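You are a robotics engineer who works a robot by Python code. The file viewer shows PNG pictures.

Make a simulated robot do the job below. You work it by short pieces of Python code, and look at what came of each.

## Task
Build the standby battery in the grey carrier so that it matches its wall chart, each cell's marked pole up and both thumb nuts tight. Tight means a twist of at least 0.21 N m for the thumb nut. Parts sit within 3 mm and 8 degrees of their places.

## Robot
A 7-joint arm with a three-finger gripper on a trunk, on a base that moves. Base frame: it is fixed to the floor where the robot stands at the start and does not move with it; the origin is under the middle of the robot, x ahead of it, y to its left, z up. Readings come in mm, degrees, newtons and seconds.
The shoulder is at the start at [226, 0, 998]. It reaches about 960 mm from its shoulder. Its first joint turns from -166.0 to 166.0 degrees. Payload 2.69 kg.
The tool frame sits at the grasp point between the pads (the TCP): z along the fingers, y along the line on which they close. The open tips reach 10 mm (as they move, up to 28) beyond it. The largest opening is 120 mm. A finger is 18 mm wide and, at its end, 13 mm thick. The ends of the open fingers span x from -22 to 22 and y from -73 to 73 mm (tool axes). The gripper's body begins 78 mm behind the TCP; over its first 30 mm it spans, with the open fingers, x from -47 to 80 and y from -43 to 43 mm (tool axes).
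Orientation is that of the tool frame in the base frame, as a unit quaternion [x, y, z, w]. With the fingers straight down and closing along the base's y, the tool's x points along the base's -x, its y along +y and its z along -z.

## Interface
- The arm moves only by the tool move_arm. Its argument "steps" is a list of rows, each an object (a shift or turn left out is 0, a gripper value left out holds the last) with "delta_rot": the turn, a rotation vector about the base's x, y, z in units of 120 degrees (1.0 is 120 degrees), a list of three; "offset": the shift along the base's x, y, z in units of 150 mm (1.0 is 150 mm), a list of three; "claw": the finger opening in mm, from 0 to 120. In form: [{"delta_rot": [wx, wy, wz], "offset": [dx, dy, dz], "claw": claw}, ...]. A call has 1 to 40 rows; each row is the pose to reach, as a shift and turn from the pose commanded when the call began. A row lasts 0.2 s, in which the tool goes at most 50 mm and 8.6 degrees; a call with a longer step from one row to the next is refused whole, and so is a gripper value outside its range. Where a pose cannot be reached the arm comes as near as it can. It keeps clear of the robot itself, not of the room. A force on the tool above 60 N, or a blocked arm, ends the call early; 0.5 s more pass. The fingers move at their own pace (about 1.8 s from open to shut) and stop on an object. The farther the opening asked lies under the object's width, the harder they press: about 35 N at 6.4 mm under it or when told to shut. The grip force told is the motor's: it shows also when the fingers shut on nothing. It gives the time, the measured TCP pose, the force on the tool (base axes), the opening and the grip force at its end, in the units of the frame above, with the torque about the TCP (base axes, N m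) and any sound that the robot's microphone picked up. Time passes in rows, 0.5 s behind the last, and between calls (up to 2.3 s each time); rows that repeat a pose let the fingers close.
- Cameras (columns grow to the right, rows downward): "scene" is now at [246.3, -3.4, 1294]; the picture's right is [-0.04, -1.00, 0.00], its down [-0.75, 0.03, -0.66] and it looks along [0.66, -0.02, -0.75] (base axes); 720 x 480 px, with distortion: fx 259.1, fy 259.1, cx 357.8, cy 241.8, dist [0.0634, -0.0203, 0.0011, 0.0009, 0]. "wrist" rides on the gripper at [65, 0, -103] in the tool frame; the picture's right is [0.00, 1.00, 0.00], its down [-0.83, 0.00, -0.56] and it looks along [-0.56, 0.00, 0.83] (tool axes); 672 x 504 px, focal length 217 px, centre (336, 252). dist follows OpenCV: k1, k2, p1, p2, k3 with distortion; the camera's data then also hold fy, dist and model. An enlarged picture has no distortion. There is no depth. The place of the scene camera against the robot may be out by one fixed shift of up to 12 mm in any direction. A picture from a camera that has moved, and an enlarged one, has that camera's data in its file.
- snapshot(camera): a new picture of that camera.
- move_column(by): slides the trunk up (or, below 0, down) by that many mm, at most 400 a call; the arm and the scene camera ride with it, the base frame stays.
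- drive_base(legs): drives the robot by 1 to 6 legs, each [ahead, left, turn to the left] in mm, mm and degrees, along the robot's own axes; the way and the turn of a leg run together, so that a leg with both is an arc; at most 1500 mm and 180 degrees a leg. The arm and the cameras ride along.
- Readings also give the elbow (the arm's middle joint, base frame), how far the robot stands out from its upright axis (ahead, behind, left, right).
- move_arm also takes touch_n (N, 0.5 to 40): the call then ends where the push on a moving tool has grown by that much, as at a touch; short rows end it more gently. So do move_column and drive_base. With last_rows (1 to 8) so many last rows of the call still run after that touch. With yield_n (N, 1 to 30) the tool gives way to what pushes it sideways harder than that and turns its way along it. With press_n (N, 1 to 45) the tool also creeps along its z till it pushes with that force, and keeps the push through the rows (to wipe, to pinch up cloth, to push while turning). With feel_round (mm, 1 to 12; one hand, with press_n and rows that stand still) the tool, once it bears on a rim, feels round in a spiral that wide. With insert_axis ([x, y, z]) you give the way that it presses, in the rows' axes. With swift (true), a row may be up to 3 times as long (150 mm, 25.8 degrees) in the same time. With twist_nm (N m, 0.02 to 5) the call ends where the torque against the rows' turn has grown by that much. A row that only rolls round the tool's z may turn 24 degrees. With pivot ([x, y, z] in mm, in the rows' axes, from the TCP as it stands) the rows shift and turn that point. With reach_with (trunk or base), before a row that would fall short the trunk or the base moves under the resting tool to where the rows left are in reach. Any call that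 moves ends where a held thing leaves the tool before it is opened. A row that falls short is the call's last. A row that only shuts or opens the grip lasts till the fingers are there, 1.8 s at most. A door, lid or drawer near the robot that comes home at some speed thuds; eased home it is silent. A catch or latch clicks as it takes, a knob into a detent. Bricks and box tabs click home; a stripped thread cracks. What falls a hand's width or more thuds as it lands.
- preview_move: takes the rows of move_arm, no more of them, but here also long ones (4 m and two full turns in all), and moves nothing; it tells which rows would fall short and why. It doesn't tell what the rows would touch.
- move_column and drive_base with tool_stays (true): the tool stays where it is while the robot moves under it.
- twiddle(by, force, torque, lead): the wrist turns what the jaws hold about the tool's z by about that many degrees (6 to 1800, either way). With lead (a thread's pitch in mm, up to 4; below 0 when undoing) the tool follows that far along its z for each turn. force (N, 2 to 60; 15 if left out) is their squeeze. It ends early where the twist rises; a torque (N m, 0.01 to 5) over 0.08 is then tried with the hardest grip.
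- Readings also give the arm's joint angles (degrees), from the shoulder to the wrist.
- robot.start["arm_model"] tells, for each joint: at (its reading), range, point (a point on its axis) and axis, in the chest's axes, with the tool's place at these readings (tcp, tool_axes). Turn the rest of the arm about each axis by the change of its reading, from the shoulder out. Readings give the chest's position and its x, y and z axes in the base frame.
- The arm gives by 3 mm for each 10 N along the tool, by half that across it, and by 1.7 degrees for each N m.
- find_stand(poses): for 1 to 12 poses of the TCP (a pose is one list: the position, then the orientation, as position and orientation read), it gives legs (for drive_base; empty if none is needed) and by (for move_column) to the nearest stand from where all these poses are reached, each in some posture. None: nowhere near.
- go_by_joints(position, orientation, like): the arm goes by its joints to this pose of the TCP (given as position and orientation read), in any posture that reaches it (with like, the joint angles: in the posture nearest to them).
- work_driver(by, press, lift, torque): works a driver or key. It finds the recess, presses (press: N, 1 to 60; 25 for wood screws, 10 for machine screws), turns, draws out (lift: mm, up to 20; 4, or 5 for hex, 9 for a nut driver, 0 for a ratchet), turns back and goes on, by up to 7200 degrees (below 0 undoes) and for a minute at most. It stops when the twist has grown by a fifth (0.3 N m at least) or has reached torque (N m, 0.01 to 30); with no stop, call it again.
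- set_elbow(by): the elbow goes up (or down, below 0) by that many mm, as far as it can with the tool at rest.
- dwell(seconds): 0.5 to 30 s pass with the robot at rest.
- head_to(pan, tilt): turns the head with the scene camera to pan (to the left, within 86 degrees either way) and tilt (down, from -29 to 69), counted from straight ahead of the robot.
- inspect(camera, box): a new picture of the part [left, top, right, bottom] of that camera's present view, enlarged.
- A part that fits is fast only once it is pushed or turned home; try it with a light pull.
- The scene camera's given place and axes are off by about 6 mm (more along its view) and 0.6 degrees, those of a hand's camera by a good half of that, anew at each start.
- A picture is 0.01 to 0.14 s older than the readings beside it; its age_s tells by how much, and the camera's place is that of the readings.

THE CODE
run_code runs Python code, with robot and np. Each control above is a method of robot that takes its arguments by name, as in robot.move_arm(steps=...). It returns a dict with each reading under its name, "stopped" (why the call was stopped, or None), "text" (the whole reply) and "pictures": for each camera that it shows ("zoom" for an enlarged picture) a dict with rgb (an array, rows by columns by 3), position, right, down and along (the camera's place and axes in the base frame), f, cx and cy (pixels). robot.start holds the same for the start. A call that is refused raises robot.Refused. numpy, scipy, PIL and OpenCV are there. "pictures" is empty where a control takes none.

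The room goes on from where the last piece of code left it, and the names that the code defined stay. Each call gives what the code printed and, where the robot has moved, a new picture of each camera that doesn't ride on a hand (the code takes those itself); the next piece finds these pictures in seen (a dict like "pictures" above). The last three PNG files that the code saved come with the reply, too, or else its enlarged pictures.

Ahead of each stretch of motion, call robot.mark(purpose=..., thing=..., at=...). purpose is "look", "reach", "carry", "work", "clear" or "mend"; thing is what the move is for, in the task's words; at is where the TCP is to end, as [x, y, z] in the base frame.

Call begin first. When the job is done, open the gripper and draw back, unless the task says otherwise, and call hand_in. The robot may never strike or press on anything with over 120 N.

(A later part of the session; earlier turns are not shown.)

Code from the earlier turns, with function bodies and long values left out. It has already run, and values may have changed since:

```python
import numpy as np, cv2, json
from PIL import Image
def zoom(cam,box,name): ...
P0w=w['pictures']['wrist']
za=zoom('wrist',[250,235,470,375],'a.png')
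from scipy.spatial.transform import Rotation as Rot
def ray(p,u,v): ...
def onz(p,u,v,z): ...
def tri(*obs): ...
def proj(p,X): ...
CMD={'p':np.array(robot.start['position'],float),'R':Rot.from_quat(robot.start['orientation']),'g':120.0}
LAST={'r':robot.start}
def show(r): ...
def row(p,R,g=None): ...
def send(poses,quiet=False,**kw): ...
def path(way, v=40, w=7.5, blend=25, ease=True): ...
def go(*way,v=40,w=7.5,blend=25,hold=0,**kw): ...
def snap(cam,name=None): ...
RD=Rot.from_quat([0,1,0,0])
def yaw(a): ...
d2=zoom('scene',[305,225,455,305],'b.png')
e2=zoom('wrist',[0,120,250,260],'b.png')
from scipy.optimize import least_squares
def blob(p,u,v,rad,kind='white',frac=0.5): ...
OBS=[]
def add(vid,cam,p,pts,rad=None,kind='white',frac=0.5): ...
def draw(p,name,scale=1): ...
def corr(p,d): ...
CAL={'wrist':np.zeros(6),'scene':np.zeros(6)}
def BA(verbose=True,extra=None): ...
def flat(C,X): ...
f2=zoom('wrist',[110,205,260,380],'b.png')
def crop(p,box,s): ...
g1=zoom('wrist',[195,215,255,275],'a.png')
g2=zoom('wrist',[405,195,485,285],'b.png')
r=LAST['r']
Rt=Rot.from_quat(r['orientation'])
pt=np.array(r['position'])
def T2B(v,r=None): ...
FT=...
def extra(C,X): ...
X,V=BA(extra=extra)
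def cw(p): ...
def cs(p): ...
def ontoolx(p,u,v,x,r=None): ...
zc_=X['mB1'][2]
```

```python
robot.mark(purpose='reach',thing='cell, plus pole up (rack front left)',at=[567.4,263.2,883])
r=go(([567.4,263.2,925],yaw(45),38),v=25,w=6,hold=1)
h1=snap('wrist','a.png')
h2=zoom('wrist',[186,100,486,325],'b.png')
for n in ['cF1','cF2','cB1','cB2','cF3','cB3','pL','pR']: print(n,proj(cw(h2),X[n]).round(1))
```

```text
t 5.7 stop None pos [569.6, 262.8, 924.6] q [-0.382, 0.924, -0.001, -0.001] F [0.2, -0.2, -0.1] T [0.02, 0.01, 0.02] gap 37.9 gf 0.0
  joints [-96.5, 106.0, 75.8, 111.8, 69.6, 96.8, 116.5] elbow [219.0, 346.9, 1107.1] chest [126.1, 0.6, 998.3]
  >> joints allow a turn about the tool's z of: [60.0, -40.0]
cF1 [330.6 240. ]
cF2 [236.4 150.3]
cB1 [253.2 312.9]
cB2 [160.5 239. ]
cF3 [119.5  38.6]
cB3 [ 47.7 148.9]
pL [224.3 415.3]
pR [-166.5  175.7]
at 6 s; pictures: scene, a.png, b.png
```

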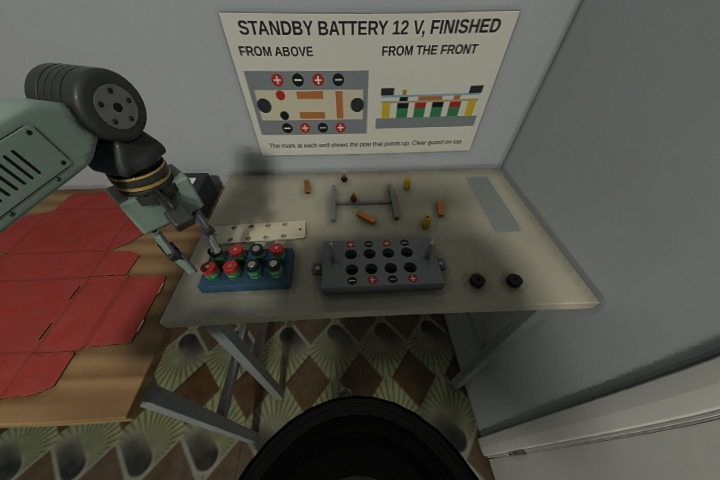

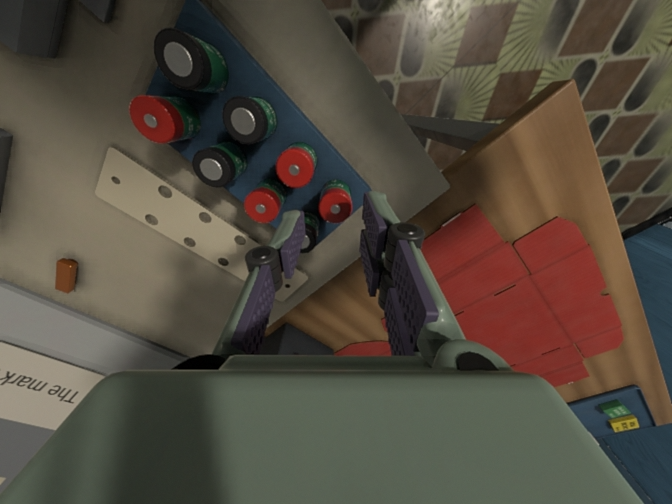

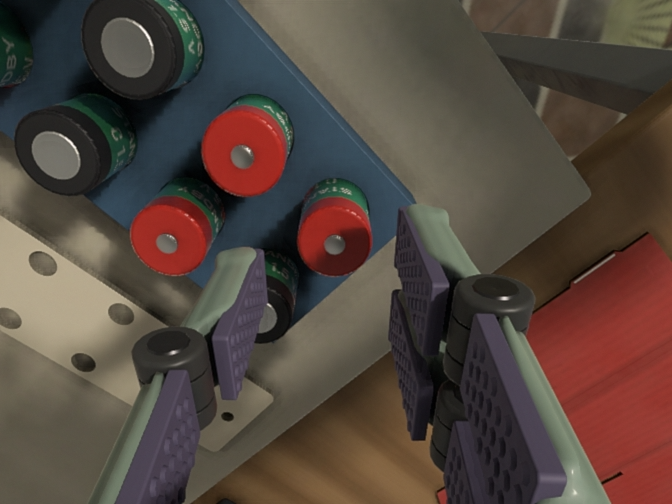

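```python
r2=LAST['r']
h3=zoom('wrist',[120,20,380,260],'a.png')
pts={}
for n in ['cF1','cF2','cB2','cB4','cF3','cB3','cF4']:
    u,v=proj(cw(h3),X[n]);u+=5;v+=5
    big=n in('cF3','cB3','cF4','cB1')
    add('w2','wrist',h3,{n:(u,v)},38 if big else 18,frac=0.5 if big else 0.3)
add('w2','wrist',h2,{'pL':(227,417)},11,'dark',0.4)
draw(h3,'a.png')
def camtool(p,r):
    R=Rot.from_quat(r['orientation']);M=np.array([p['right'],p['down'],p['along']]).T
    return R.inv().apply(p['position']-np.array(r['position'])).round(2),(R.inv().as_matrix()@M).round(4)
print(camtool(h3,r2));print(camtool(P0w,robot.start));print(camtool(g1,FT[0][1]))
def locate(obs,r,X,sig=(3,0.5)):
    # true tool pose from known points; obs: (picture,name,u,v)
    p0=np.array(r['position'])
    def res(d):
        out=[];dR=Rot.from_rotvec(np.radians(d[3:]))
        for p,n,u,v in obs:
            Y=p0+dR.inv().apply(X[n]-p0-d[:3])
            out+=list((proj(cw(p),Y)-(u,v))/max(0.5,0.15*p['f']/217.2))
        return np.r_[out,d[:3]/sig[0],d[3:]/sig[1]]
    s=least_squares(res,np.zeros(6),loss='soft_l1',f_scale=2)
    return s.x,np.abs(s.fun[:-6]).max()
print(locate([o[2:] for o in OBS if o[0]=='w2'],r2,X))
```

```text
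(array([  63.55,    1.29, -100.04]), array([[ 0.0048, -0.831 , -0.5562],
       [ 1.    ,  0.0029,  0.004 ],
       [-0.0018, -0.5562,  0.831 ]]))
(array([  64. ,   -0.5, -101. ]), array([[ 3.500e-03, -8.320e-01, -5.548e-01],
       [ 1.000e+00,  3.300e-03,  1.400e-03],
       [ 7.000e-04, -5.548e-01,  8.320e-01]]))
(array([  66.2 ,   -0.33, -101.27]), array([[ 5.400e-03, -8.302e-01, -5.576e-01],
       [ 1.000e+00,  4.200e-03,  3.400e-03],
       [-3.000e-04, -5.576e-01,  8.302e-01]]))
(array([-0.56895928, -2.34974487,  0.67757548,  0.08461567, -0.22032324,
        0.12029065]), np.float64(2.1068180442613595))
at 6 s; pictures: a.png
```

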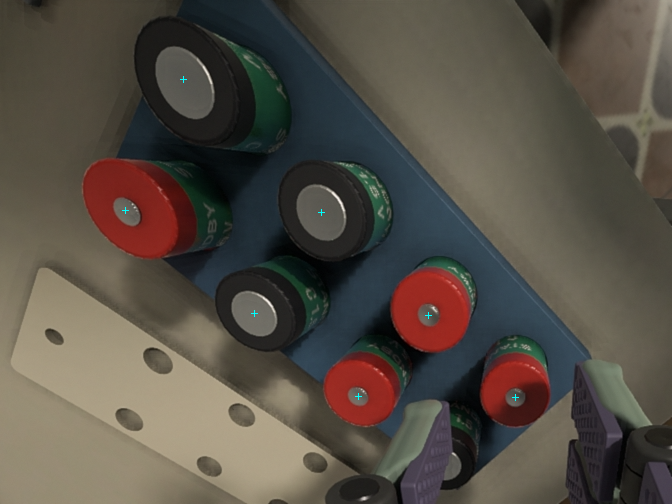

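```python
def camM(p):
    M=np.array([p['right'],p['down'],p['along']],float).T;U,_,Vt=np.linalg.svd(M);return U@Vt
def extra(C,X): return flat(C,X)
X,V=BA(extra=extra)
VW={'w0':(P0w,robot.start,np.array(robot.start['position']),RD),'w1':(g1,FT[0][1],np.array([560,200,990.]),RD),'w2':(h3,r2,np.array([567.4,263.2,925]),yaw(45))}
for k,(p,rr,pc,Rc) in VW.items():
    print(k,'given cam in cmd frame',Rc.inv().apply(p['position']-pc).round(2),np.degrees(Rot.from_matrix(Rc.inv().as_matrix()@camM(p)).as_rotvec()).round(2),'meas-cmd',(np.array(rr['position'])-pc).round(1),np.degrees((Rot.from_quat(rr['orientation'])*Rc.inv()).as_rotvec()).round(2))
for i in range(3):
    p=snap('wrist');print(p['position'],p['along'])
```

```text
cost 10.3 n 64
wrist [ 3.34 -0.64 -3.54 -0.02  0.06 -0.24] [0.76 2.11 3.16 0.11 0.08 0.1 ]
scene [-3.16  6.3  20.31  0.05  0.78  0.46] [1.35 2.73 2.91 0.15 0.13 0.09]
w0 [-0.03 -0.01 -0.01 -0.02 -0.    0.02]
w1 [ 0.06 -0.07  0.19  0.06 -0.    0.01]
w2 [ 0.    0.07 -0.2  -0.03  0.01 -0.04]
cB1 [605.  264.8 873.3]
cB2 [605.2 224.8 873.1]
cB3 [605.1 184.7 873.3]
cB4 [605.3 144.5 873.1]
cF1 [565.1 264.8 873.1]
cF2 [565.1 224.7 873.1]
cF3 [565.  184.7 873.3]
cF4 [565.  144.3 873.4]
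mB1 [632.3  -6.  841.8]
mB2 [632.7 -46.2 841.8]
mB3 [632.4 -86.2 841.8]
mB4 [ 632.6 -126.4  841.8]
mF1 [538.2  -6.  841.8]
mF2 [538.2 -46.2 841.8]
mF3 [538.5 -86.4 841.8]
mF4 [ 538.4 -126.4  841.8]
pL [696.9 311.1 821.2]
pR [706.9 114.7 821.2]
rodL [585.3  31.9 901. ]
rodR [ 585.1 -164.2  901.3]
scrL [585.6  66.2 824. ]
scrR [ 585.2 -198.3  825.4]
[]
w0 given cam in cmd frame [  64.    -0.5 -101. ] [-26.4  -26.37  86.96] meas-cmd [0. 0. 0.] [0. 0. 0.]
w1 given cam in cmd frame [  65.7    0.9 -100.9] [-26.41 -26.47  86.93] meas-cmd [ 0.3  0.9 -0.5] [-0.11  0.11 -0.11]
w2 given cam in cmd frame [ 62.01  -0.35 -99.8 ] [-26.42 -26.27  87.  ] meas-cmd [ 2.2 -0.4 -0.4] [-0.15  0.06 -0.08]
[ 523.8  219.1 1024.8] [ 0.3901  0.3934 -0.8325]
[ 523.8  219.1 1024.8] [ 0.3901  0.3934 -0.8325]
[ 523.8  219.1 1024.8] [ 0.3901  0.3934 -0.8325]
at 6 s; pictures: none, as the robot has not moved
```

```python
VIEW={}
def regview(vid,r=None,pc=None,Rc=None,pic=None):
    r=r or LAST['r']
    VIEW[vid]={'pm':np.array(r['position'],float),'Rm':Rot.from_quat(r['orientation']),'pc':np.array(CMD['p'] if pc is None else pc,float),'Rc':CMD['R'] if Rc is None else Rc}
for k,(p,rr,pc,Rc) in VW.items(): regview(k,rr,pc,Rc)
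RCT0=Rot.from_rotvec(np.radians([-26.41,-26.37,86.96]))
HE=np.array([66.2,1.4,-104.0,0,0.06,-0.22])
def wcam(p,pos,R,he=None):
    he=HE if he is None else he
    M=(R*RCT0*Rot.from_rotvec(np.radians(he[3:]))).as_matrix()
    return {'position':pos+R.apply(he[:3]),'right':M[:,0],'down':M[:,1],'along':M[:,2],'f':p['f'],'cx':p['cx'],'cy':p['cy'],'rgb':p['rgb']}
def vpose(v,d):
    return (v['pm']+v['pc'])/2+d[:3],Rot.from_rotvec(np.radians(d[3:]))*Rot.concatenate([v['Rm'],v['Rc']]).mean()
def BA(verbose=True):
    global HE,X
    names=sorted({o[3] for o in OBS if len({x[0] for x in OBS if x[3]==o[3]})>1})
    obs=[o for o in OBS if o[3] in names]
    vids=sorted({o[0] for o in obs if o[1]=='wrist'})
    X0=np.array([X[n] if n in X else tri(*[(o[2],o[4],o[5]) for o in obs if o[3]==n])[0] for n in names])
    pics={}
    for o in obs: pics.setdefault(id(o[2]),[]).append(o)
    def unpack(x): return x[:6],x[6:12],dict(zip(vids,x[12:12+6*len(vids)].reshape(-1,6))),dict(zip(names,x[12+6*len(vids):].reshape(-1,3)))
    def res(x,rep=False):
        he,sc,V,Y=unpack(x);r=[];info=[]
        for l in pics.values():
            vid,cam,p=l[0][:3]
            q=corr(p,sc) if cam=='scene' else wcam(p,*vpose(VIEW[vid],V[vid]),he)
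            sg=max(0.5,0.15*p['f']/(217.2 if cam=='wrist' else 259.1))
            for o in l:
                e=proj(q,Y[o[3]])-np.array(o[4:6]);r+=list(e/sg);info.append((vid,o[3],e.round(1)))
        if rep: return info
        r+=list(he[3:]/.35)+list(sc/np.array([9,9,14,.6,.6,.6]))
        for v in V.values(): r+=list(v/np.array([.8,.8,.8,.12,.12,.12]))
        for g,rr,v,uv in FT:
            r+=list((proj(wcam(g,np.zeros(3),Rot.identity(),he),v)-np.array(uv))/(g['f']/128)/0.7)
        return np.r_[r,flat(None,Y)]
    x0=np.r_[HE,CAL['scene'],np.zeros(6*len(vids)),X0.ravel()]
    s=least_squares(res,x0,loss='soft_l1',f_scale=2.0)
    HE,CAL['scene'],V,Y=unpack(s.x);X.update(Y)
    for k in vids: VIEW[k]['p'],VIEW[k]['R']=vpose(VIEW[k],V[k])
    if verbose:
        print('cost',round(s.cost,1),'HE',HE.round(2),'scene',CAL['scene'].round(2))
        for k in vids: v=VIEW[k];print(k,'true-cmd',(v['p']-v['pc']).round(2),np.degrees((v['R']*v['Rc'].inv()).as_rotvec()).round(2),'true-meas',(v['p']-v['pm']).round(2))
        print({n:X[n].round(1).tolist() for n in names})
        print([i for i in res(s.x,True) if np.abs(i[2]).max()>1.5])
BA()
def vcam(vid,p): return wcam(p,VIEW[vid]['p'],VIEW[vid]['R'])
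print('cF1 in tool',VIEW['w2']['R'].inv().apply(X['cF1']-VIEW['w2']['p']))
```

```text
cost 8.2 HE [ 6.6140e+01  1.7700e+00 -1.0416e+02 -1.0000e-01  3.0000e-02 -1.6000e-01] scene [-1.88  4.63 20.74  0.06  0.83  0.56]
w0 true-cmd [ 0.16 -0.07 -0.03] [ 0.01 -0.01 -0.06] true-meas [ 0.16 -0.07 -0.03]
w1 true-cmd [-0.47  0.44  0.04] [-0.08  0.09 -0.05] true-meas [-0.77 -0.46  0.54]
w2 true-cmd [ 1.52 -0.13 -0.4 ] [-0.05  0.01  0.02] true-meas [-0.68  0.27  0.  ]
{'cB1': [606.5, 262.6, 874.8], 'cB2': [606.6, 222.6, 874.6], 'cB3': [606.5, 182.6, 874.8], 'cB4': [606.6, 142.5, 874.6], 'cF1': [566.6, 262.6, 874.6], 'cF2': [566.6, 222.6, 874.6], 'cF3': [566.5, 182.6, 874.8], 'cF4': [566.3, 142.4, 874.9], 'mB1': [633.3, -7.9, 843.2], 'mB2': [633.6, -48.0, 843.1], 'mB3': [633.3, -88.0, 843.2], 'mB4': [633.4, -128.1, 843.1], 'mF1': [539.4, -7.7, 843.2], 'mF2': [539.3, -47.8, 843.2], 'mF3': [539.4, -88.0, 843.1], 'mF4': [539.3, -127.9, 843.2], 'pL': [698.3, 308.6, 823.0], 'pR': [707.8, 112.6, 823.0], 'rodL': [586.5, 30.1, 902.3], 'rodR': [585.9, -165.8, 902.5], 'scrL': [586.8, 64.3, 825.4], 'scrR': [586.0, -199.9, 826.7]}
[]
cF1 in tool [ 1.88479426  1.31501507 50.01252459]
at 6 s; pictures: none, as the robot has not moved
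```

```python
off=VIEW['w2']['p']-VIEW['w2']['pc']
tgt=np.array([X['cF1'][0],X['cF1'][1],883])-off
ps=path([(tgt+[0,0,22],yaw(45),38),(tgt,yaw(45),38)],v=18)
ps+=[(tgt,yaw(45),38),(tgt,yaw(45),19)]
r=send(ps)
k1=zoom('wrist',[236,130,436,280],'a.png')
```

```text
t 7.9 stop None pos [566.3, 262.6, 881.9] q [-0.381, 0.924, -0.001, 0.0] F [0.2, -0.2, -0.3] T [0.01, 0.0, 0.0] gap 24.8 gf 27.1
  joints [-97.1, 103.0, 79.7, 115.0, 73.8, 93.7, 115.6] elbow [215.6, 352.2, 1081.5] chest [126.1, 0.6, 998.3]
  >> mean force: [0.13, -0.01, -0.2]
  >> joints allow a turn about the tool's z of: [60.0, -80.0]
at 8 s; pictures: scene, a.png
```

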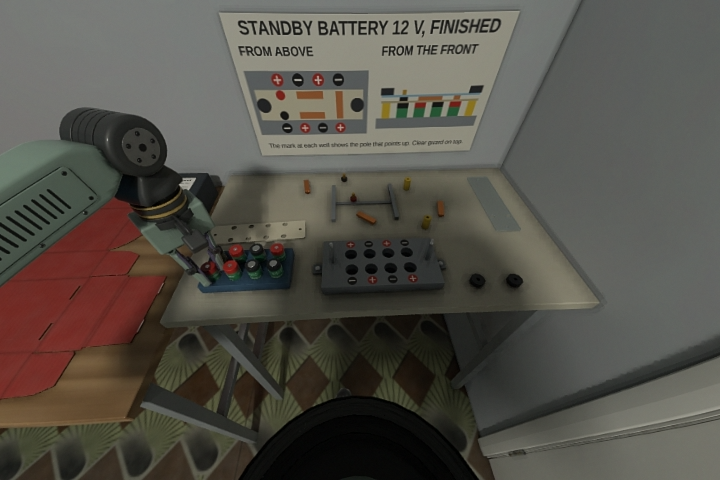

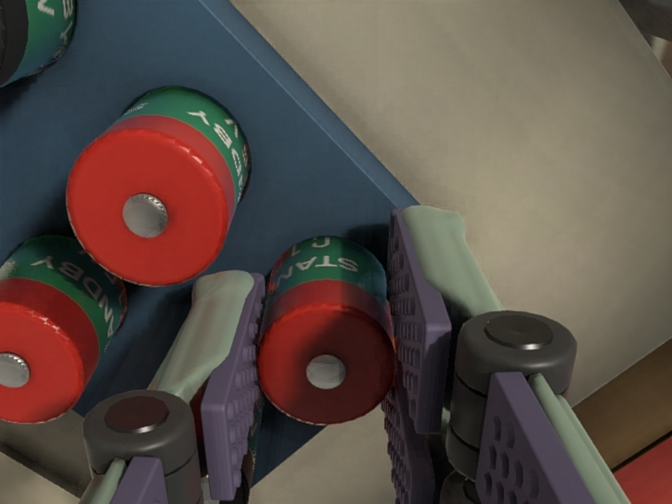

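```python
def intool(p,u,v,z):
    o,d=ray(wcam(p,np.zeros(3),Rot.identity()),u,v);return o+d*(z-o[2])/d[2]
uv=blob(k1,326,371,30,frac=0.3);print(uv,intool(k1,*uv,7.4))
def well(row_,k):
    a,b=X['mB%d'%k],X['mF%d'%k];c=(a+b)/2
    return c+np.array([20 if row_=='B' else -20,0,0])
W=well('B',3);print(W)
robot.mark(purpose='carry',thing='cell, plus pole up, to back well 3',at=[W[0],W[1],881])
p=CMD['p'].copy()
r=go((p+[0,0,45],yaw(45)),(p+[0,0,100],yaw(45)),([W[0],W[1],983],yaw(90)),([W[0],W[1],910],yaw(90)),v=35,blend=30,hold=1)
regview('w3')
k2=zoom('wrist',[176,60,496,300],'a.png')
q=wcam(k2,CMD['p'],CMD['R'])
for n in ['mB1','mB2','mB3','mB4','mF1','mF2','mF3','mF4']: print(n,proj(q,X[n]).round(1))
```

```text
(325.1341463414634, 372.0365853658537) [-0.47746189  0.05902692  7.4       ]
[606.37652955 -87.96933579 843.16563944]
t 11.7 stop None pos [607.9, -87.9, 908.7] q [-0.707, 0.707, -0.001, 0.0] F [0.0, 0.1, -0.5] T [0.01, 0.02, 0.01] gap 24.8 gf 26.5
  joints [-50.9, 107.0, 75.9, 120.6, 68.2, 92.9, 17.7] elbow [467.0, 244.6, 1113.8] chest [126.2, 0.6, 998.9]
  >> joints allow a turn about the tool's z of: [160.0, -190.0]
mB1 [276.1 456.7]
mB2 [269.4 386.9]
mB3 [262.5 300.2]
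mB4 [252.4 188.2]
mF1 [467.8 458.1]
mF2 [483.1 388.6]
mF3 [501.7 301.8]
mF4 [526.4 190.9]
at 12 s; pictures: scene, a.png
```

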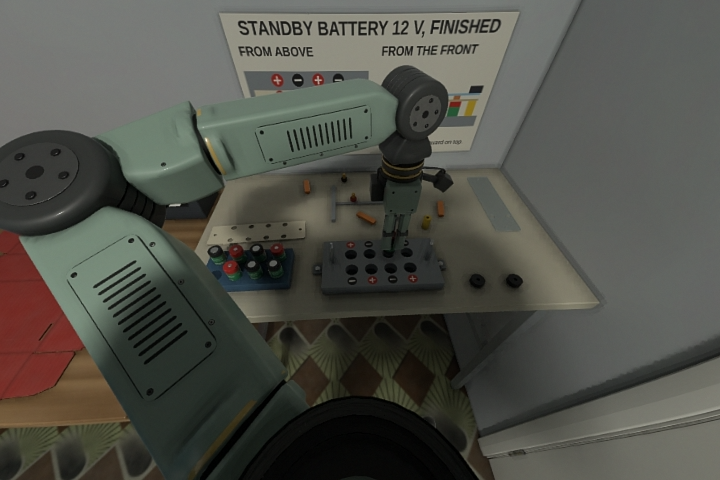

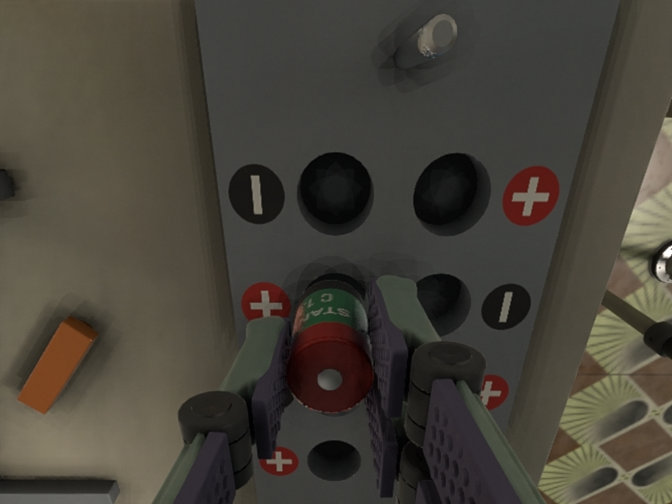

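```python
add('w3','wrist',k2,{'mB4':(257,194),'mF4':(531,196),'mB3':(266,305),'mF3':(506,306)},24)
add('w3','wrist',k2,{'mB1':(280,461)},15)
add('w3','wrist',k2,{'rodR':(443,33)})
BA()
uv=blob(k2,329,380,19,frac=0.3);print(uv,intool(k2,*uv,7.4))
v=VIEW['w3'];W=well('B',3)
print('well in tool',v['R'].inv().apply(W-v['p']))
q=vcam('w3',k2)
im=draw(k2,None)
def circ(im,q,c,r,col=(0,255,0),n=60,R=None):
    pts=[np.array(c)+r*(np.array([np.cos(t),np.sin(t),0]) if R is None else R.apply([np.cos(t),np.sin(t),0])) for t in np.linspace(0,2*np.pi,n,endpoint=False)]
    for P in pts:
        u,v=proj(q,P)
        if 0<=u<im.shape[1]-1 and 0<=v<im.shape[0]-1: im[int(round(v)),int(round(u))]=col
for rr in 'BF':
    for k in (1,2,3,4): circ(im,q,well(rr,k),13.75)
circ(im,q,v['p']+v['R'].apply([-0.3,0,57.4]),13,(255,255,0))
Image.fromarray(cv2.resize(im[120:480,200:580],None,fx=2,fy=2,interpolation=cv2.INTER_CUBIC)).save('a.png')
```

```text
cost 30.6 HE [ 6.6230e+01  1.8100e+00 -1.0427e+02 -8.0000e-02  4.0000e-02 -1.4000e-01] scene [-2.04  4.37 20.71  0.03  0.81  0.56]
w0 true-cmd [ 0.4   0.49 -0.06] [ 0.01 -0.02 -0.02] true-meas [ 0.4   0.49 -0.06]
w1 true-cmd [-0.61  0.47  0.29] [-0.09  0.1  -0.03] true-meas [-0.91 -0.43  0.79]
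w2 true-cmd [ 1.3   0.01 -0.06] [-0.05  0.01  0.04] true-meas [-0.9   0.41  0.34]
w3 true-cmd [ 0.85 -0.76 -1.21] [-0.05 -0.02 -0.07] true-meas [-0.67 -0.83  0.09]
{'cB1': [606.0, 262.6, 875.5], 'cB2': [606.1, 222.7, 875.3], 'cB3': [605.9, 182.8, 875.4], 'cB4': [606.1, 142.7, 875.3], 'cF1': [566.2, 262.6, 875.3], 'cF2': [566.2, 222.7, 875.3], 'cF3': [566.0, 182.8, 875.4], 'cF4': [565.9, 142.6, 875.5], 'mB1': [632.9, -7.6, 843.8], 'mB2': [633.1, -47.5, 843.8], 'mB3': [632.6, -87.0, 844.0], 'mB4': [632.8, -127.6, 843.8], 'mF1': [539.0, -7.3, 843.8], 'mF2': [538.9, -47.4, 843.8], 'mF3': [539.1, -87.5, 843.8], 'mF4': [538.9, -127.3, 843.8], 'pL': [697.5, 308.5, 823.8], 'pR': [707.0, 112.9, 823.8], 'rodL': [586.0, 30.4, 902.9], 'rodR': [585.4, -165.2, 903.0], 'scrL': [586.3, 64.6, 826.1], 'scrR': [585.5, -199.1, 827.4]}
[('w3', 'mB3', array([ 0.2, -5.3]))]
(328.9770642201835, 379.4449541284404) [-0.3589971   0.06303246  7.4       ]
well in tool [-1.54130458  1.39258678 64.90579064]
at 12 s; pictures: a.png
```

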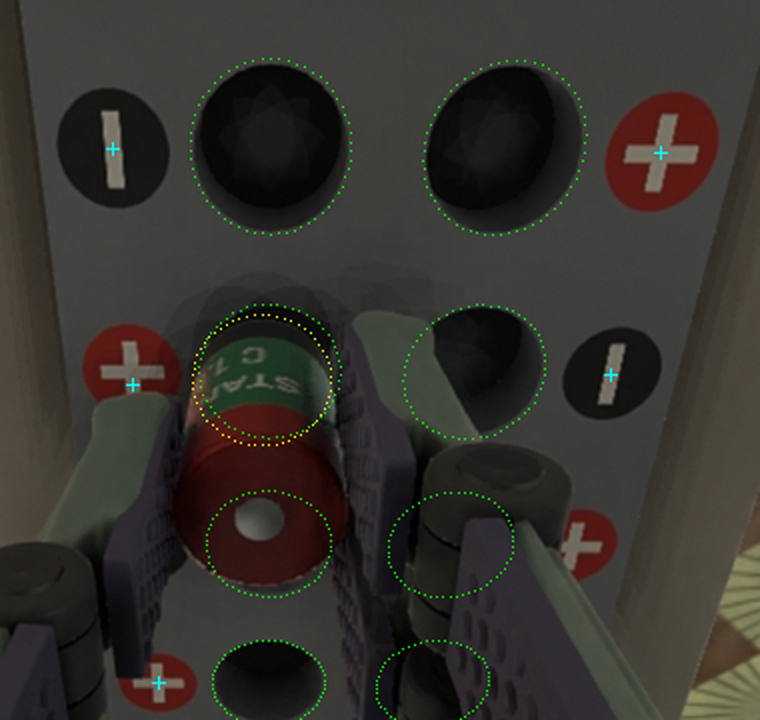

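```python
OBS[:]=[o for o in OBS if not(o[0]=='w3' and o[3]=='mB3')]
add('w3','wrist',k2,{'mB3':(266,305.5)})
BA()
v=VIEW['w3'];W=well('B',3)
cb=v['p']+v['R'].apply([-0.3,0.05,57.4])
d=W-cb;print('d',d)
p=CMD['p']+[d[0],d[1],0]
zb=881-(v['p'][2]-v['pc'][2])
ps=[(p+[0,0,-2],yaw(90))]+[(np.r_[p[:2],z],yaw(90)) for z in np.arange(p[2]-6,zb-5,-4)]
r=send(ps,touch_n=5)
```

```text
cost 9.5 HE [ 6.6220e+01  1.8300e+00 -1.0428e+02 -8.0000e-02  4.0000e-02 -1.6000e-01] scene [-2.15  4.49 20.75  0.04  0.82  0.56]
w0 true-cmd [ 0.35  0.47 -0.04] [ 0.01 -0.02 -0.04] true-meas [ 0.35  0.47 -0.04]
w1 true-cmd [-0.61  0.47  0.18] [-0.08  0.09 -0.05] true-meas [-0.91 -0.43  0.68]
w2 true-cmd [ 1.32 -0.   -0.18] [-0.04  0.01  0.03] true-meas [-0.88  0.4   0.22]
w3 true-cmd [ 0.87 -0.72 -0.99] [-0.06 -0.04 -0.02] true-meas [-0.65 -0.79  0.31]
{'cB1': [606.0, 262.6, 875.4], 'cB2': [606.1, 222.7, 875.1], 'cB3': [606.0, 182.7, 875.3], 'cB4': [606.1, 142.6, 875.2], 'cF1': [566.2, 262.6, 875.2], 'cF2': [566.2, 222.7, 875.2], 'cF3': [566.0, 182.8, 875.3], 'cF4': [565.9, 142.6, 875.4], 'mB1': [632.8, -7.5, 843.7], 'mB2': [633.1, -47.5, 843.7], 'mB3': [632.7, -87.4, 843.8], 'mB4': [632.9, -127.5, 843.7], 'mF1': [539.0, -7.3, 843.7], 'mF2': [538.9, -47.4, 843.7], 'mF3': [539.1, -87.5, 843.7], 'mF4': [538.9, -127.4, 843.7], 'pL': [697.6, 308.5, 823.6], 'pR': [707.1, 112.9, 823.6], 'rodL': [586.1, 30.4, 902.8], 'rodR': [585.4, -165.2, 902.9], 'scrL': [586.3, 64.6, 826.0], 'scrR': [585.5, -199.2, 827.2]}
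[]
d [-1.34458299  0.99970513 -7.87373065]
t 14.0 stop stopped in row 8: the force on the tool changed by as much as was asked; the commanded pose now lies on the row's line, as far along as the tool got pos [605.9, -86.4, 883.3] q [-0.707, 0.707, -0.001, 0.0] F [0.5, 0.2, 1.2] T [0.02, -0.02, 0.02] gap 24.8 gf 26.4
  joints [-51.2, 105.3, 78.8, 122.5, 71.1, 90.8, 17.1] elbow [469.6, 245.7, 1098.0] chest [126.1, 0.6, 998.9]
  >> joints allow a turn about the tool's z of: [160.0, -190.0]
  >> stopped in row 8: the force on the tool changed by as much as was asked; the commanded pose now lies on the row's line, as far along as the tool got
at 14 s; pictures: scene
```

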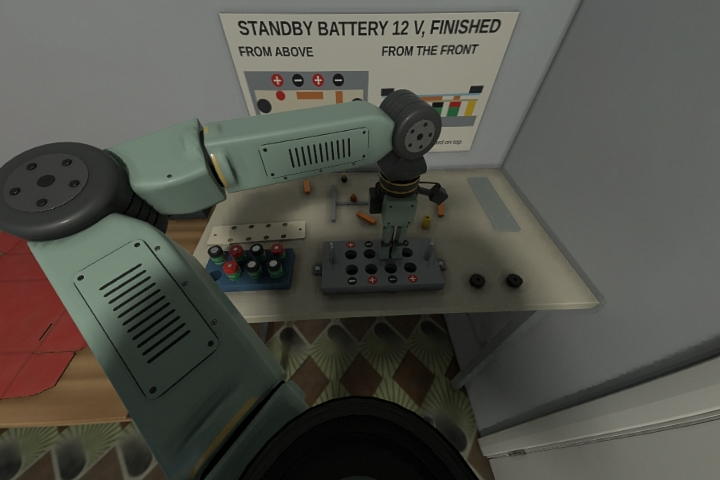

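```python
_send0=send
def send(poses,quiet=False,**kw):
    p0=CMD['p'].copy();R0=CMD['R']
    r=_send0(poses,quiet,**kw)
    if r['stopped'] and "row's line" in r['text']:
        import re
        k=int(re.search(r'row (\d+)',r['stopped']).group(1))-1
        a=p0 if k==0 else np.array(poses[k-1][0],float);b=np.array(poses[k][0],float)
        d=b-a
        if np.linalg.norm(d)>1e-6:
            d/=np.linalg.norm(d);CMD['p']=a+d*((np.array(r['position'])-MOFF-a)@d);CMD['R']=poses[k][1]
    return r
MOFF=np.zeros(3)
CMD['p']=np.array([p[0],p[1],883.5]);CMD['R']=yaw(90)
def planar_match(q,c,pat,rad,search=14,chan='min'):
    # NCC of a rendered planar pattern about world point c; returns u,v,score
    u0,v0=proj(q,c);im=q['rgb'].astype(np.float32)
    im=im.min(2) if chan=='min' else im.mean(2)
    ex=np.array([proj(q,c+rad*np.array([np.cos(t),np.sin(t),0])) for t in np.arange(0,6.3,0.4)])
    x0,y0=np.floor(ex.min(0)).astype(int);x1,y1=np.ceil(ex.max(0)).astype(int)
    H,Wd=im.shape
    if x0-search<0 or y0-search<0 or x1+search>=Wd or y1+search>=H: return None
    ss=3
    uu,vv=np.meshgrid(x0+(np.arange((x1-x0+1)*ss)-(ss-1)/2)/ss,y0+(np.arange((y1-y0+1)*ss)-(ss-1)/2)/ss)
    D=q['along'][None,None]+((uu-q['cx'])/q['f'])[...,None]*q['right']+((vv-q['cy'])/q['f'])[...,None]*q['down']
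    P=q['position']+D*((c[2]-q['position'][2])/D[...,2])[...,None]
    dx,dy=P[...,0]-c[0],P[...,1]-c[1]
    T=cv2.resize(pat(dx,dy).astype(np.float32),(x1-x0+1,y1-y0+1),interpolation=cv2.INTER_AREA)
    M=cv2.resize((np.hypot(dx,dy)<rad).astype(np.float32),(x1-x0+1,y1-y0+1),interpolation=cv2.INTER_AREA)
    S=cv2.matchTemplate(im[y0-search:y1+search+1,x0-search:x1+search+1],T,cv2.TM_CCOEFF_NORMED,mask=(M>0.5).astype(np.float32))
    S=np.nan_to_num(S,nan=-1,posinf=-1,neginf=-1)
    j,i=np.unravel_index(S.argmax(),S.shape)
    if not(0<i<S.shape[1]-1 and 0<j<S.shape[0]-1): return None
    f=lambda a,b,c_:0.5*(a-c_)/(a-2*b+c_)
    return u0+i-search+f(*S[j,i-1:i+2]),v0+j-search+f(*S[j-1:j+2,i]),float(S[j,i])
PLUS={'mB1','mB3','mF2','mF4'}
def markpat(n):
    def pat(dx,dy):
        t=np.where(np.hypot(dx,dy)<10,25.,70.)
        s=(abs(dx)<1.4)&(abs(dy)<7)
        if n in PLUS: s|=(abs(dy)<1.4)&(abs(dx)<7)
        return np.where(s,150.,t)
    return pat
MARKS=['mB1','mB2','mB3','mB4','mF1','mF2','mF3','mF4']
def locate(vid,pics,extra_obs=(),thr=0.85,verbose=True):
    v=VIEW[vid];p0,R0=vpose(v,np.zeros(6));obs=list(extra_obs)
    for p in pics:
        q=wcam(p,p0,R0)
        for n in MARKS:
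            if (X[n]-q['position'])@q['along']<20: continue
            m=planar_match(q,X[n],markpat(n),11,search=int(4*p['f']/150))
            if m and m[2]>thr: obs.append((p,n,m[0],m[1]))
    def res(d):
        out=[]
        for p,n,u,w_ in obs: out+=list((proj(wcam(p,*vpose(v,d)),X[n])-(u,w_))/max(0.5,0.2*p['f']/217.2))
        return np.r_[out,d[:3]/1.0,d[3:]/0.12]
    s=least_squares(res,np.zeros(6),loss='soft_l1',f_scale=2)
    v['p'],v['R']=vpose(v,s.x);v['obs']=obs
    if verbose: print(vid,[o[1] for o in obs],'maxres',np.abs(s.fun[:-6]).max().round(2) if obs else None,'true-cmd',(v['p']-v['pc']).round(2),'true-meas',(v['p']-v['pm']).round(2))
    return v
regview('test',pc=VIEW['w3']['pc'],Rc=VIEW['w3']['Rc']);VIEW['test'].update(pm=VIEW['w3']['pm'],Rm=VIEW['w3']['Rm'])
locate('test',[k2])
def fetch(cell,ypick,W,yplace,label,first_open=35):
    c=X[cell];p=CMD['p'].copy();R=CMD['R']
    robot.mark(purpose='clear',thing='cell just set',at=[p[0],p[1],945])
    send([(p,R,first_open)],quiet=True)
    robot.mark(purpose='reach',thing=label,at=[c[0],c[1],883])
    t=np.array([c[0]-0.8,c[1],883])
    ps=path([(p+[0,0,35],R,first_open),(np.r_[p[:2],950],R,36),(np.r_[t[:2],950],yaw(ypick),36),(np.r_[t[:2],908],yaw(ypick),36)],v=38,blend=22)
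    CM=dict(CMD);CMD.update(p=ps[-1][0],R=ps[-1][1],g=36);ps2=path([(t,yaw(ypick),36)],v=12,ease=False);CMD.update(CM)
    r=send(ps+ps2+[(t,yaw(ypick),36),(t,yaw(ypick),19)])
    if r['stopped'] or not(22<r['finger_gap']<27) or np.linalg.norm(r['force'])>8: return r
    robot.mark(purpose='carry',thing=label,at=[W[0],W[1],883])
    w_=np.array([W[0]-0.6,W[1]+0.8])
    return go((t+[0,0,45],yaw(ypick)),(t+[0,0,100],yaw(ypick)),(np.r_[w_,983],yaw(yplace)),(np.r_[w_,910],yaw(yplace)),v=35,blend=30,hold=1)
def look_cell(vid,W,black=False):
    regview(vid)
    a=zoom('wrist',[156,40,516,310],'a.png')
    v=locate(vid,[a])
    b=zoom('wrist',[286,180,386,255],'b.png')
    q0=wcam(b,np.zeros(3),Rot.identity());u,w_=proj(q0,[0,0,7.4])
    uv=blob(b,u,w_,100 if black else 55,frac=0.5 if black else 0.3);pip=intool(b,*uv,7.4)
    cb=v['p']+v['R'].apply([pip[0],pip[1],57.4]);d=W-cb
    print('pip',pip.round(2),'d',d.round(2))
    im=b['rgb'].copy();q=vcam(vid,b);circ(im,q,W,13.6,n=200);circ(im,q,cb,13,(255,255,0),n=200);circ(im,q,v['p']+v['R'].apply(pip+[0,0,1]),13,(0,255,255),n=200)
    Image.fromarray(im).save('b.png')
    return d
W=well('B',1)
r=fetch('cF2',45,W,90,'cell, plus pole up, for back well 1')
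d=look_cell('w4',W)
```

```text
test ['mB1', 'mF3'] maxres 0.27 true-cmd [ 0.8  -0.86 -1.04] true-meas [-0.72 -0.92  0.26]
t 19.3 stop None pos [567.0, 221.3, 880.8] q [-0.384, 0.923, 0.001, -0.001] F [0.3, -0.6, 0.7] T [0.03, -0.02, 0.01] gap 24.9 gf 20.9
  joints [-94.4, 101.0, 77.3, 119.4, 74.2, 95.5, 107.9] elbow [230.9, 353.5, 1074.0] chest [126.8, -0.8, 996.7]
  >> mean force: [0.05, 0.0, -0.05]
  >> joints allow a turn about the tool's z of: [60.0, -100.0]
t 22.3 stop None pos [607.9, -6.0, 909.1] q [0.708, -0.707, 0.002, 0.0] F [-0.6, 0.7, -0.8] T [-0.02, 0.01, -0.02] gap 24.9 gf 21.2
  joints [-64.9, 109.3, 76.2, 122.6, 66.4, 90.5, 29.7] elbow [398.2, 290.3, 1123.9] chest [126.4, 0.6, 999.1]
  >> joints allow a turn about the tool's z of: [150.0, -210.0]
w4 [] maxres None true-cmd [ 1.29  0.3  -0.45] true-meas [-1.29 -0.3   0.45]
pip [-0.47  0.19  7.4 ] d [-0.58 -1.49 -8.42]
at 22 s; pictures: scene, a.png, b.png
```

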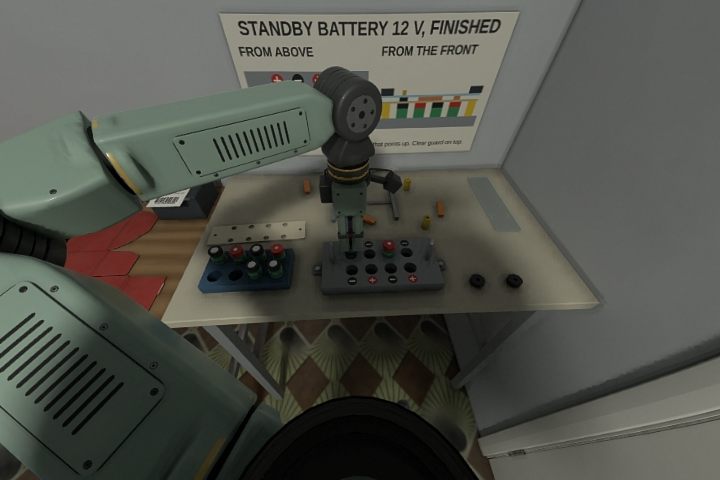

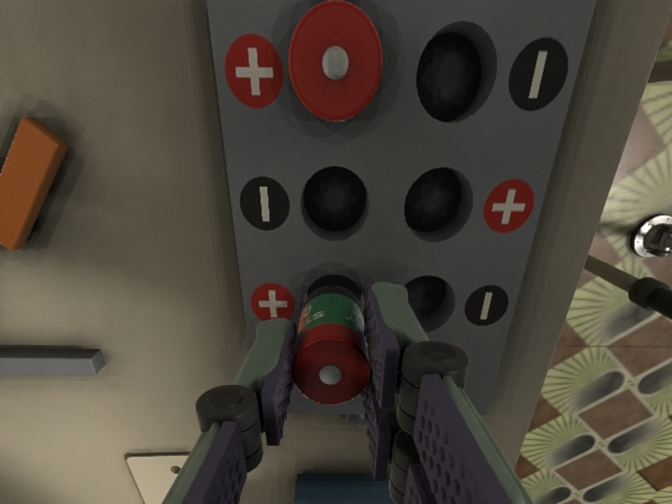

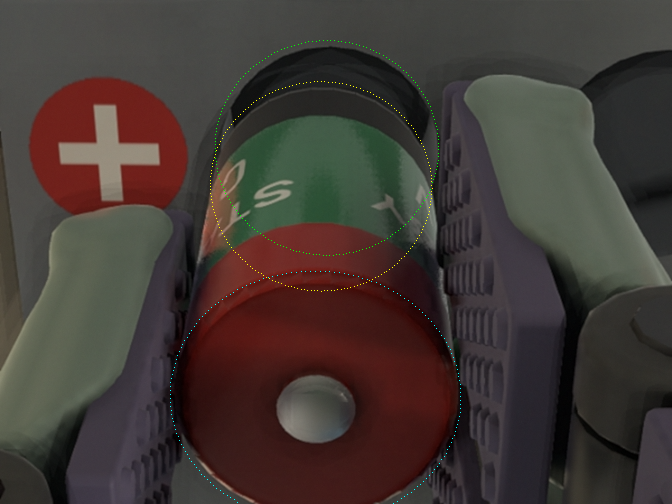

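```python
a=zoom('wrist',[156,40,516,310],'a.png')
q=wcam(a,*vpose(VIEW['w4'],np.zeros(6)))
def rect(q,c,half,res=0.2,halfy=None):
    halfy=halfy or half
    gx,gy=np.meshgrid(np.arange(half,-half,-res),np.arange(halfy,-halfy,-res),indexing='ij')
    P=np.stack([c[0]+gx,c[1]+gy,np.full_like(gx,c[2])],-1)-q['position']
    z=P@q['along'];u=q['cx']+q['f']*(P@q['right'])/z;v=q['cy']+q['f']*(P@q['down'])/z
    return cv2.remap(q['rgb'],u.astype(np.float32),v.astype(np.float32),cv2.INTER_CUBIC)
ims=[rect(q,X[n],15,0.1) for n in ['mB2','mF2']]
Image.fromarray(np.hstack(ims)).save('a.png')
for im in ims: print(im[150,::10].min(1),im[::10,150].min(1))
for n in MARKS: print(n,planar_match(q,X[n],markpat(n),11,search=10))
```

```text
[ 58  58  59  58  58  42  17  19  13 110 102 101 101 103 102 101 104 103
 102 100 106  13  18  18  39  59  59  57  57  58] [ 36  37  28  61  62  61  45  17  19  18  19  18  18  19  54 101 102  56
  17  18  18  19  18  18  18  30  60  58  57  54]
[55 55 57 56 56 40 19 18 27 94 91 92 93 91 92 90 91 90 91 89 89 23 18 18
 38 54 55 54 55 54] [28 33 56 56 56 56 23 16 18 72 92 92 93 91 91 90 92 93 93 93 93 83 14 17
 19 55 56 56 37 35]
mB1 (np.float64(272.4918232132994), np.float64(303.7336863106566), 0.8046620488166809)
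mB2 (np.float64(264.4933613418388), np.float64(205.24219071654673), 0.83710116147995)
mB3 (np.float64(253.74977920122114), np.float64(71.93343399251529), 0.8428637385368347)
mB4 None
mF1 (np.float64(485.90990182191564), np.float64(305.20083379882954), 0.8351667523384094)
mF2 (np.float64(507.8409311438752), np.float64(206.59330756496075), 0.8300812244415283)
mF3 (np.float64(537.4383778803103), np.float64(74.94740147499851), 0.8262104392051697)
mF4 None
at 22 s; pictures: a.png
```

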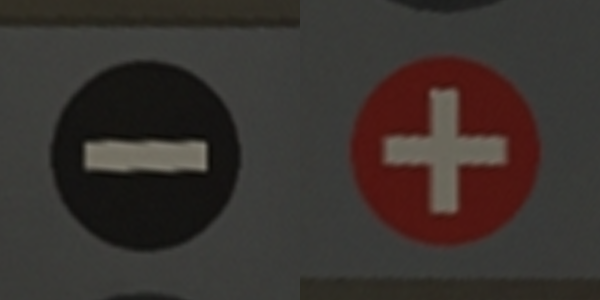

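```python
def markpat(n):
    def pat(dx,dy):
        t=np.where(np.hypot(dx,dy)<9.5,18.,58.)
        s=(abs(dx)<1.45)&(abs(dy)<6.2)
        if n in PLUS: s|=(abs(dy)<1.45)&(abs(dx)<6.2)
        return np.where(s,100.,t)
    return pat
d=look_cell('w4',W)
def insert_cell(d):
    p=CMD['p']+[d[0],d[1],0];R=CMD['R']
    ps=[(p+[0,0,-2],R)]+[(np.r_[p[:2],z],R) for z in np.arange(p[2]-6.5,876,-4.5)]
    return send(ps,touch_n=5)
if len(VIEW['w4']['obs'])>=3 and np.abs(d[:2]).max()<3.5: r=insert_cell(d)
```

```text
w4 ['mB1', 'mB2', 'mB3', 'mF1', 'mF2', 'mF3'] maxres 0.94 true-cmd [ 1.56 -0.31  0.15] true-meas [-1.03 -0.92  1.05]
pip [-0.47  0.19  7.4 ] d [-0.84 -0.89 -9.02]
t 24.5 stop stopped in row 8: the force on the tool changed by as much as was asked; the commanded pose now lies on the row's line, as far along as the tool got pos [605.8, -6.5, 882.9] q [0.708, -0.707, 0.002, 0.0] F [1.2, -0.4, 0.4] T [0.01, -0.03, 0.0] gap 24.9 gf 21.2
  joints [-64.7, 107.7, 79.4, 124.6, 69.6, 88.1, 28.7] elbow [403.0, 292.4, 1114.7] chest [126.3, 0.6, 999.0]
  >> joints allow a turn about the tool's z of: [150.0, -200.0]
  >> stopped in row 8: the force on the tool changed by as much as was asked; the commanded pose now lies on the row's line, as far along as the tool got
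at 25 s; pictures: scene, a.png, b.png
```

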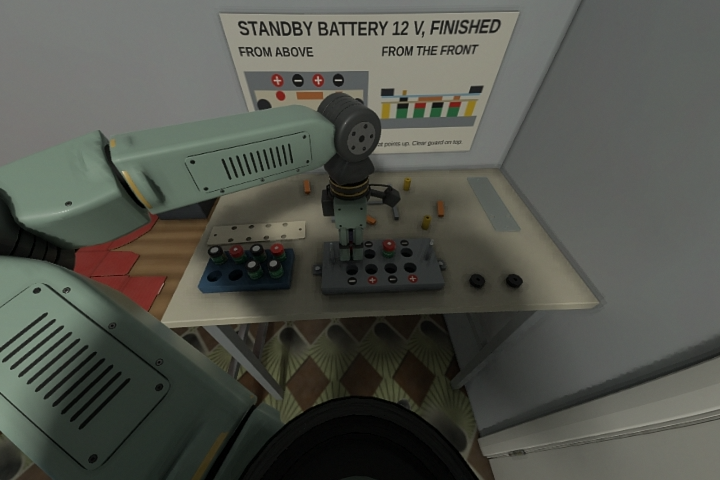

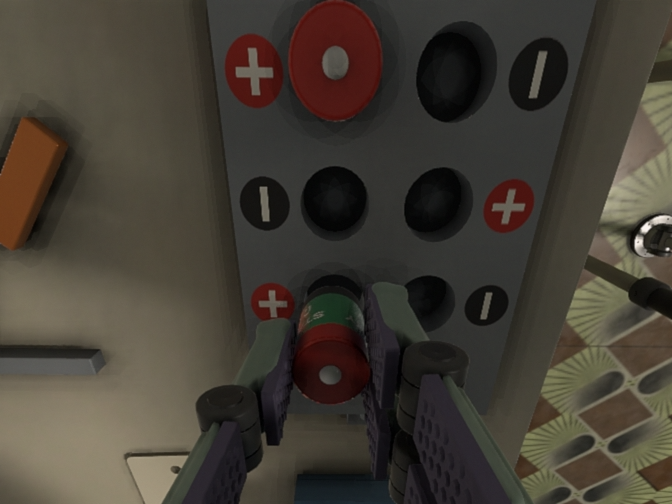

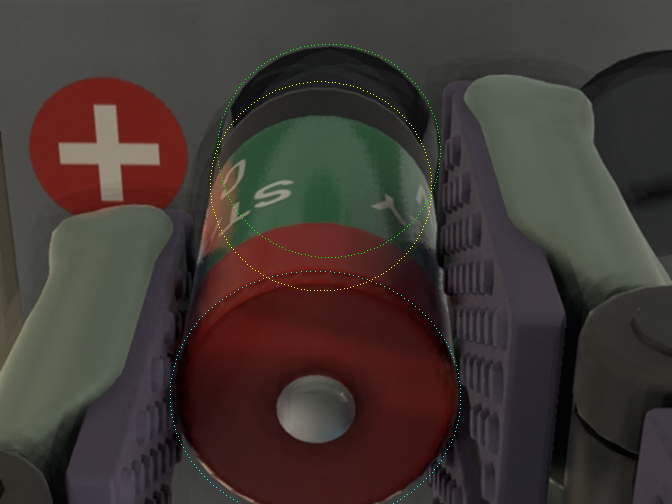

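```python
def cell_job(cell,ypick,rw,k,yplace,black,vid):
    W=well(rw,k)
    label='cell, %s pole up, for %s well %d'%('minus' if black else 'plus','back' if rw=='B' else 'front',k)
    r=fetch(cell,ypick,W,yplace,label)
    if r['stopped'] or r['position'][2]<900 or r['finger_gap']<22: print('HALT');return False
    d=look_cell(vid,W,black)
    if len(VIEW[vid]['obs'])>=2 and np.abs(d[:2]).max()<3.5:
        r=insert_cell(d);return bool(r['stopped']) and r['position'][2]<886
    print('HALT');return False
ok=cell_job('cF3',45,'B',2,90,True,'w5');print(ok)
```

```text
t 29.6 stop None pos [566.3, 183.8, 880.9] q [-0.383, 0.924, -0.001, 0.0] F [-0.4, -0.4, 0.3] T [0.01, 0.0, -0.02] gap 24.7 gf 20.9
  joints [-91.8, 101.1, 76.7, 123.2, 73.3, 94.7, 101.6] elbow [249.2, 354.4, 1077.9] chest [126.3, 0.6, 998.9]
  >> mean force: [-0.12, -0.04, -0.12]
  >> joints allow a turn about the tool's z of: [70.0, -90.0]
t 32.7 stop None pos [606.6, -47.1, 906.2] q [0.708, -0.706, 0.0, -0.002] F [-0.3, 1.1, 0.5] T [0.02, -0.02, -0.03] gap 24.7 gf 21.0
  joints [-57.8, 107.2, 75.8, 122.3, 68.1, 92.4, 22.8] elbow [438.2, 269.6, 1115.2] chest [126.3, 0.6, 998.7]
  >> joints allow a turn about the tool's z of: [150.0, -200.0]
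w5 ['mB2', 'mB3', 'mB4', 'mF2', 'mF3', 'mF4'] maxres 0.98 true-cmd [ 0.94 -0.45 -2.94] true-meas [-0.25 -0.01  0.86]
pip [-0.22  0.33  7.4 ] d [-0.13 -0.68 -5.94]
t 34.9 stop stopped in row 8: the force on the tool changed by as much as was asked; the commanded pose now lies on the row's line, as far along as the tool got pos [607.0, -46.3, 880.5] q [0.708, -0.706, 0.001, -0.003] F [-0.6, 0.1, 0.4] T [0.03, -0.03, -0.04] gap 24.7 gf 21.0
  joints [-57.8, 105.7, 78.7, 124.0, 71.0, 90.4, 22.1] elbow [441.8, 274.6, 1105.0] chest [126.3, 0.6, 998.7]
  >> joints allow a turn about the tool's z of: [150.0, -200.0]
  >> stopped in row 8: the force on the tool changed by as much as was asked; the commanded pose now lies on the row's line, as far along as the tool got
True
at 35 s; pictures: scene, a.png, b.png
```

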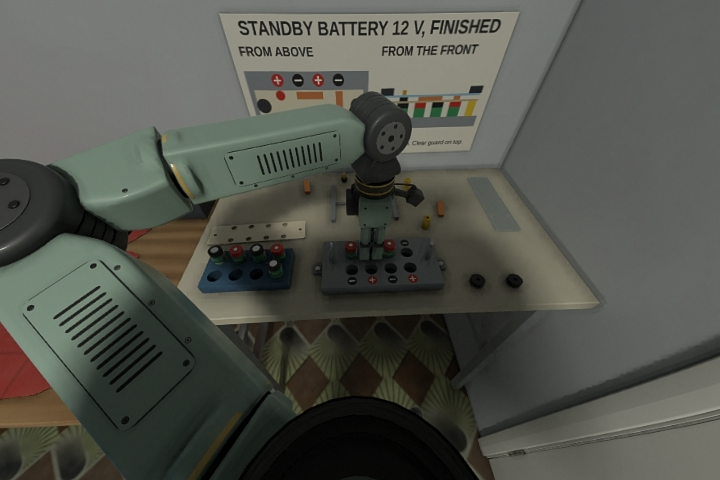

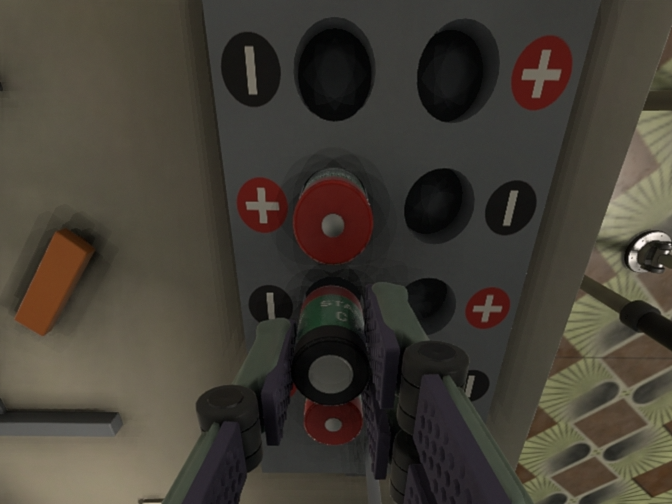

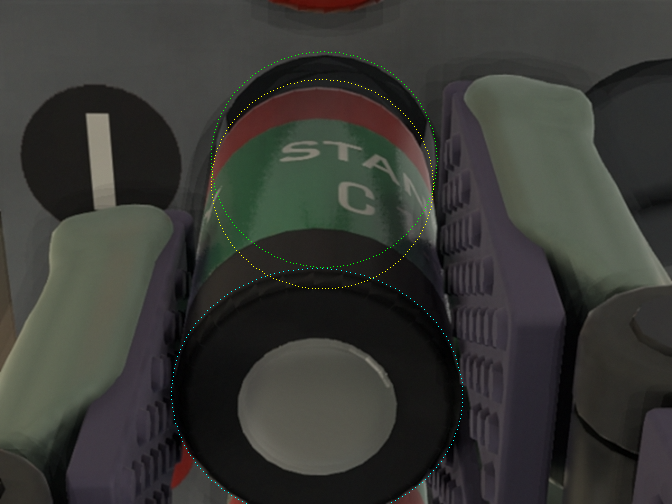

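```python
ok=cell_job('cF4',45,'B',4,90,True,'w6');print(ok)
```

```text
t 39.5 stop None pos [566.3, 143.2, 883.1] q [-0.383, 0.924, -0.002, 0.0] F [-0.6, -0.2, -0.3] T [0.0, 0.03, 0.02] gap 24.3 gf 20.3
  joints [-88.4, 102.0, 75.8, 126.3, 71.8, 93.9, 94.7] elbow [270.0, 349.2, 1081.2] chest [126.3, 0.6, 999.4]
  >> mean force: [0.02, 0.0, -0.02]
  >> joints allow a turn about the tool's z of: [80.0, -70.0]
t 42.8 stop None pos [606.0, -127.2, 908.5] q [-0.706, 0.708, -0.002, 0.002] F [-1.2, -0.3, -1.1] T [-0.03, -0.01, 0.0] gap 24.3 gf 20.6
  joints [-44.7, 107.1, 76.5, 119.1, 68.7, 92.9, 13.1] elbow [495.5, 216.7, 1112.3] chest [126.3, 0.6, 999.3]
  >> joints allow a turn about the tool's z of: [160.0, -190.0]
w6 ['mB2', 'mB4', 'mF4'] maxres 0.42 true-cmd [ 0.13 -0.18 -0.04] true-meas [-0.59  0.37  1.46]
pip [1.33 0.36 7.4 ] d [ 0.68  0.7  -8.83]
t 45.0 stop stopped in row 8: the force on the tool changed by as much as was asked; the commanded pose now lies on the row's line, as far along as the tool got pos [607.0, -126.6, 883.6] q [-0.706, 0.708, -0.002, 0.002] F [0.3, 1.0, 1.7] T [-0.03, 0.03, 0.01] gap 24.3 gf 20.6
  joints [-44.6, 105.5, 79.4, 120.6, 71.5, 90.9, 12.6] elbow [496.8, 217.1, 1101.7] chest [126.3, 0.6, 999.3]
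  >> joints allow a turn about the tool's z of: [160.0, -190.0]
  >> stopped in row 8: the force on the tool changed by as much as was asked; the commanded pose now lies on the row's line, as far along as the tool got
True
at 45 s; pictures: scene, a.png, b.png
```

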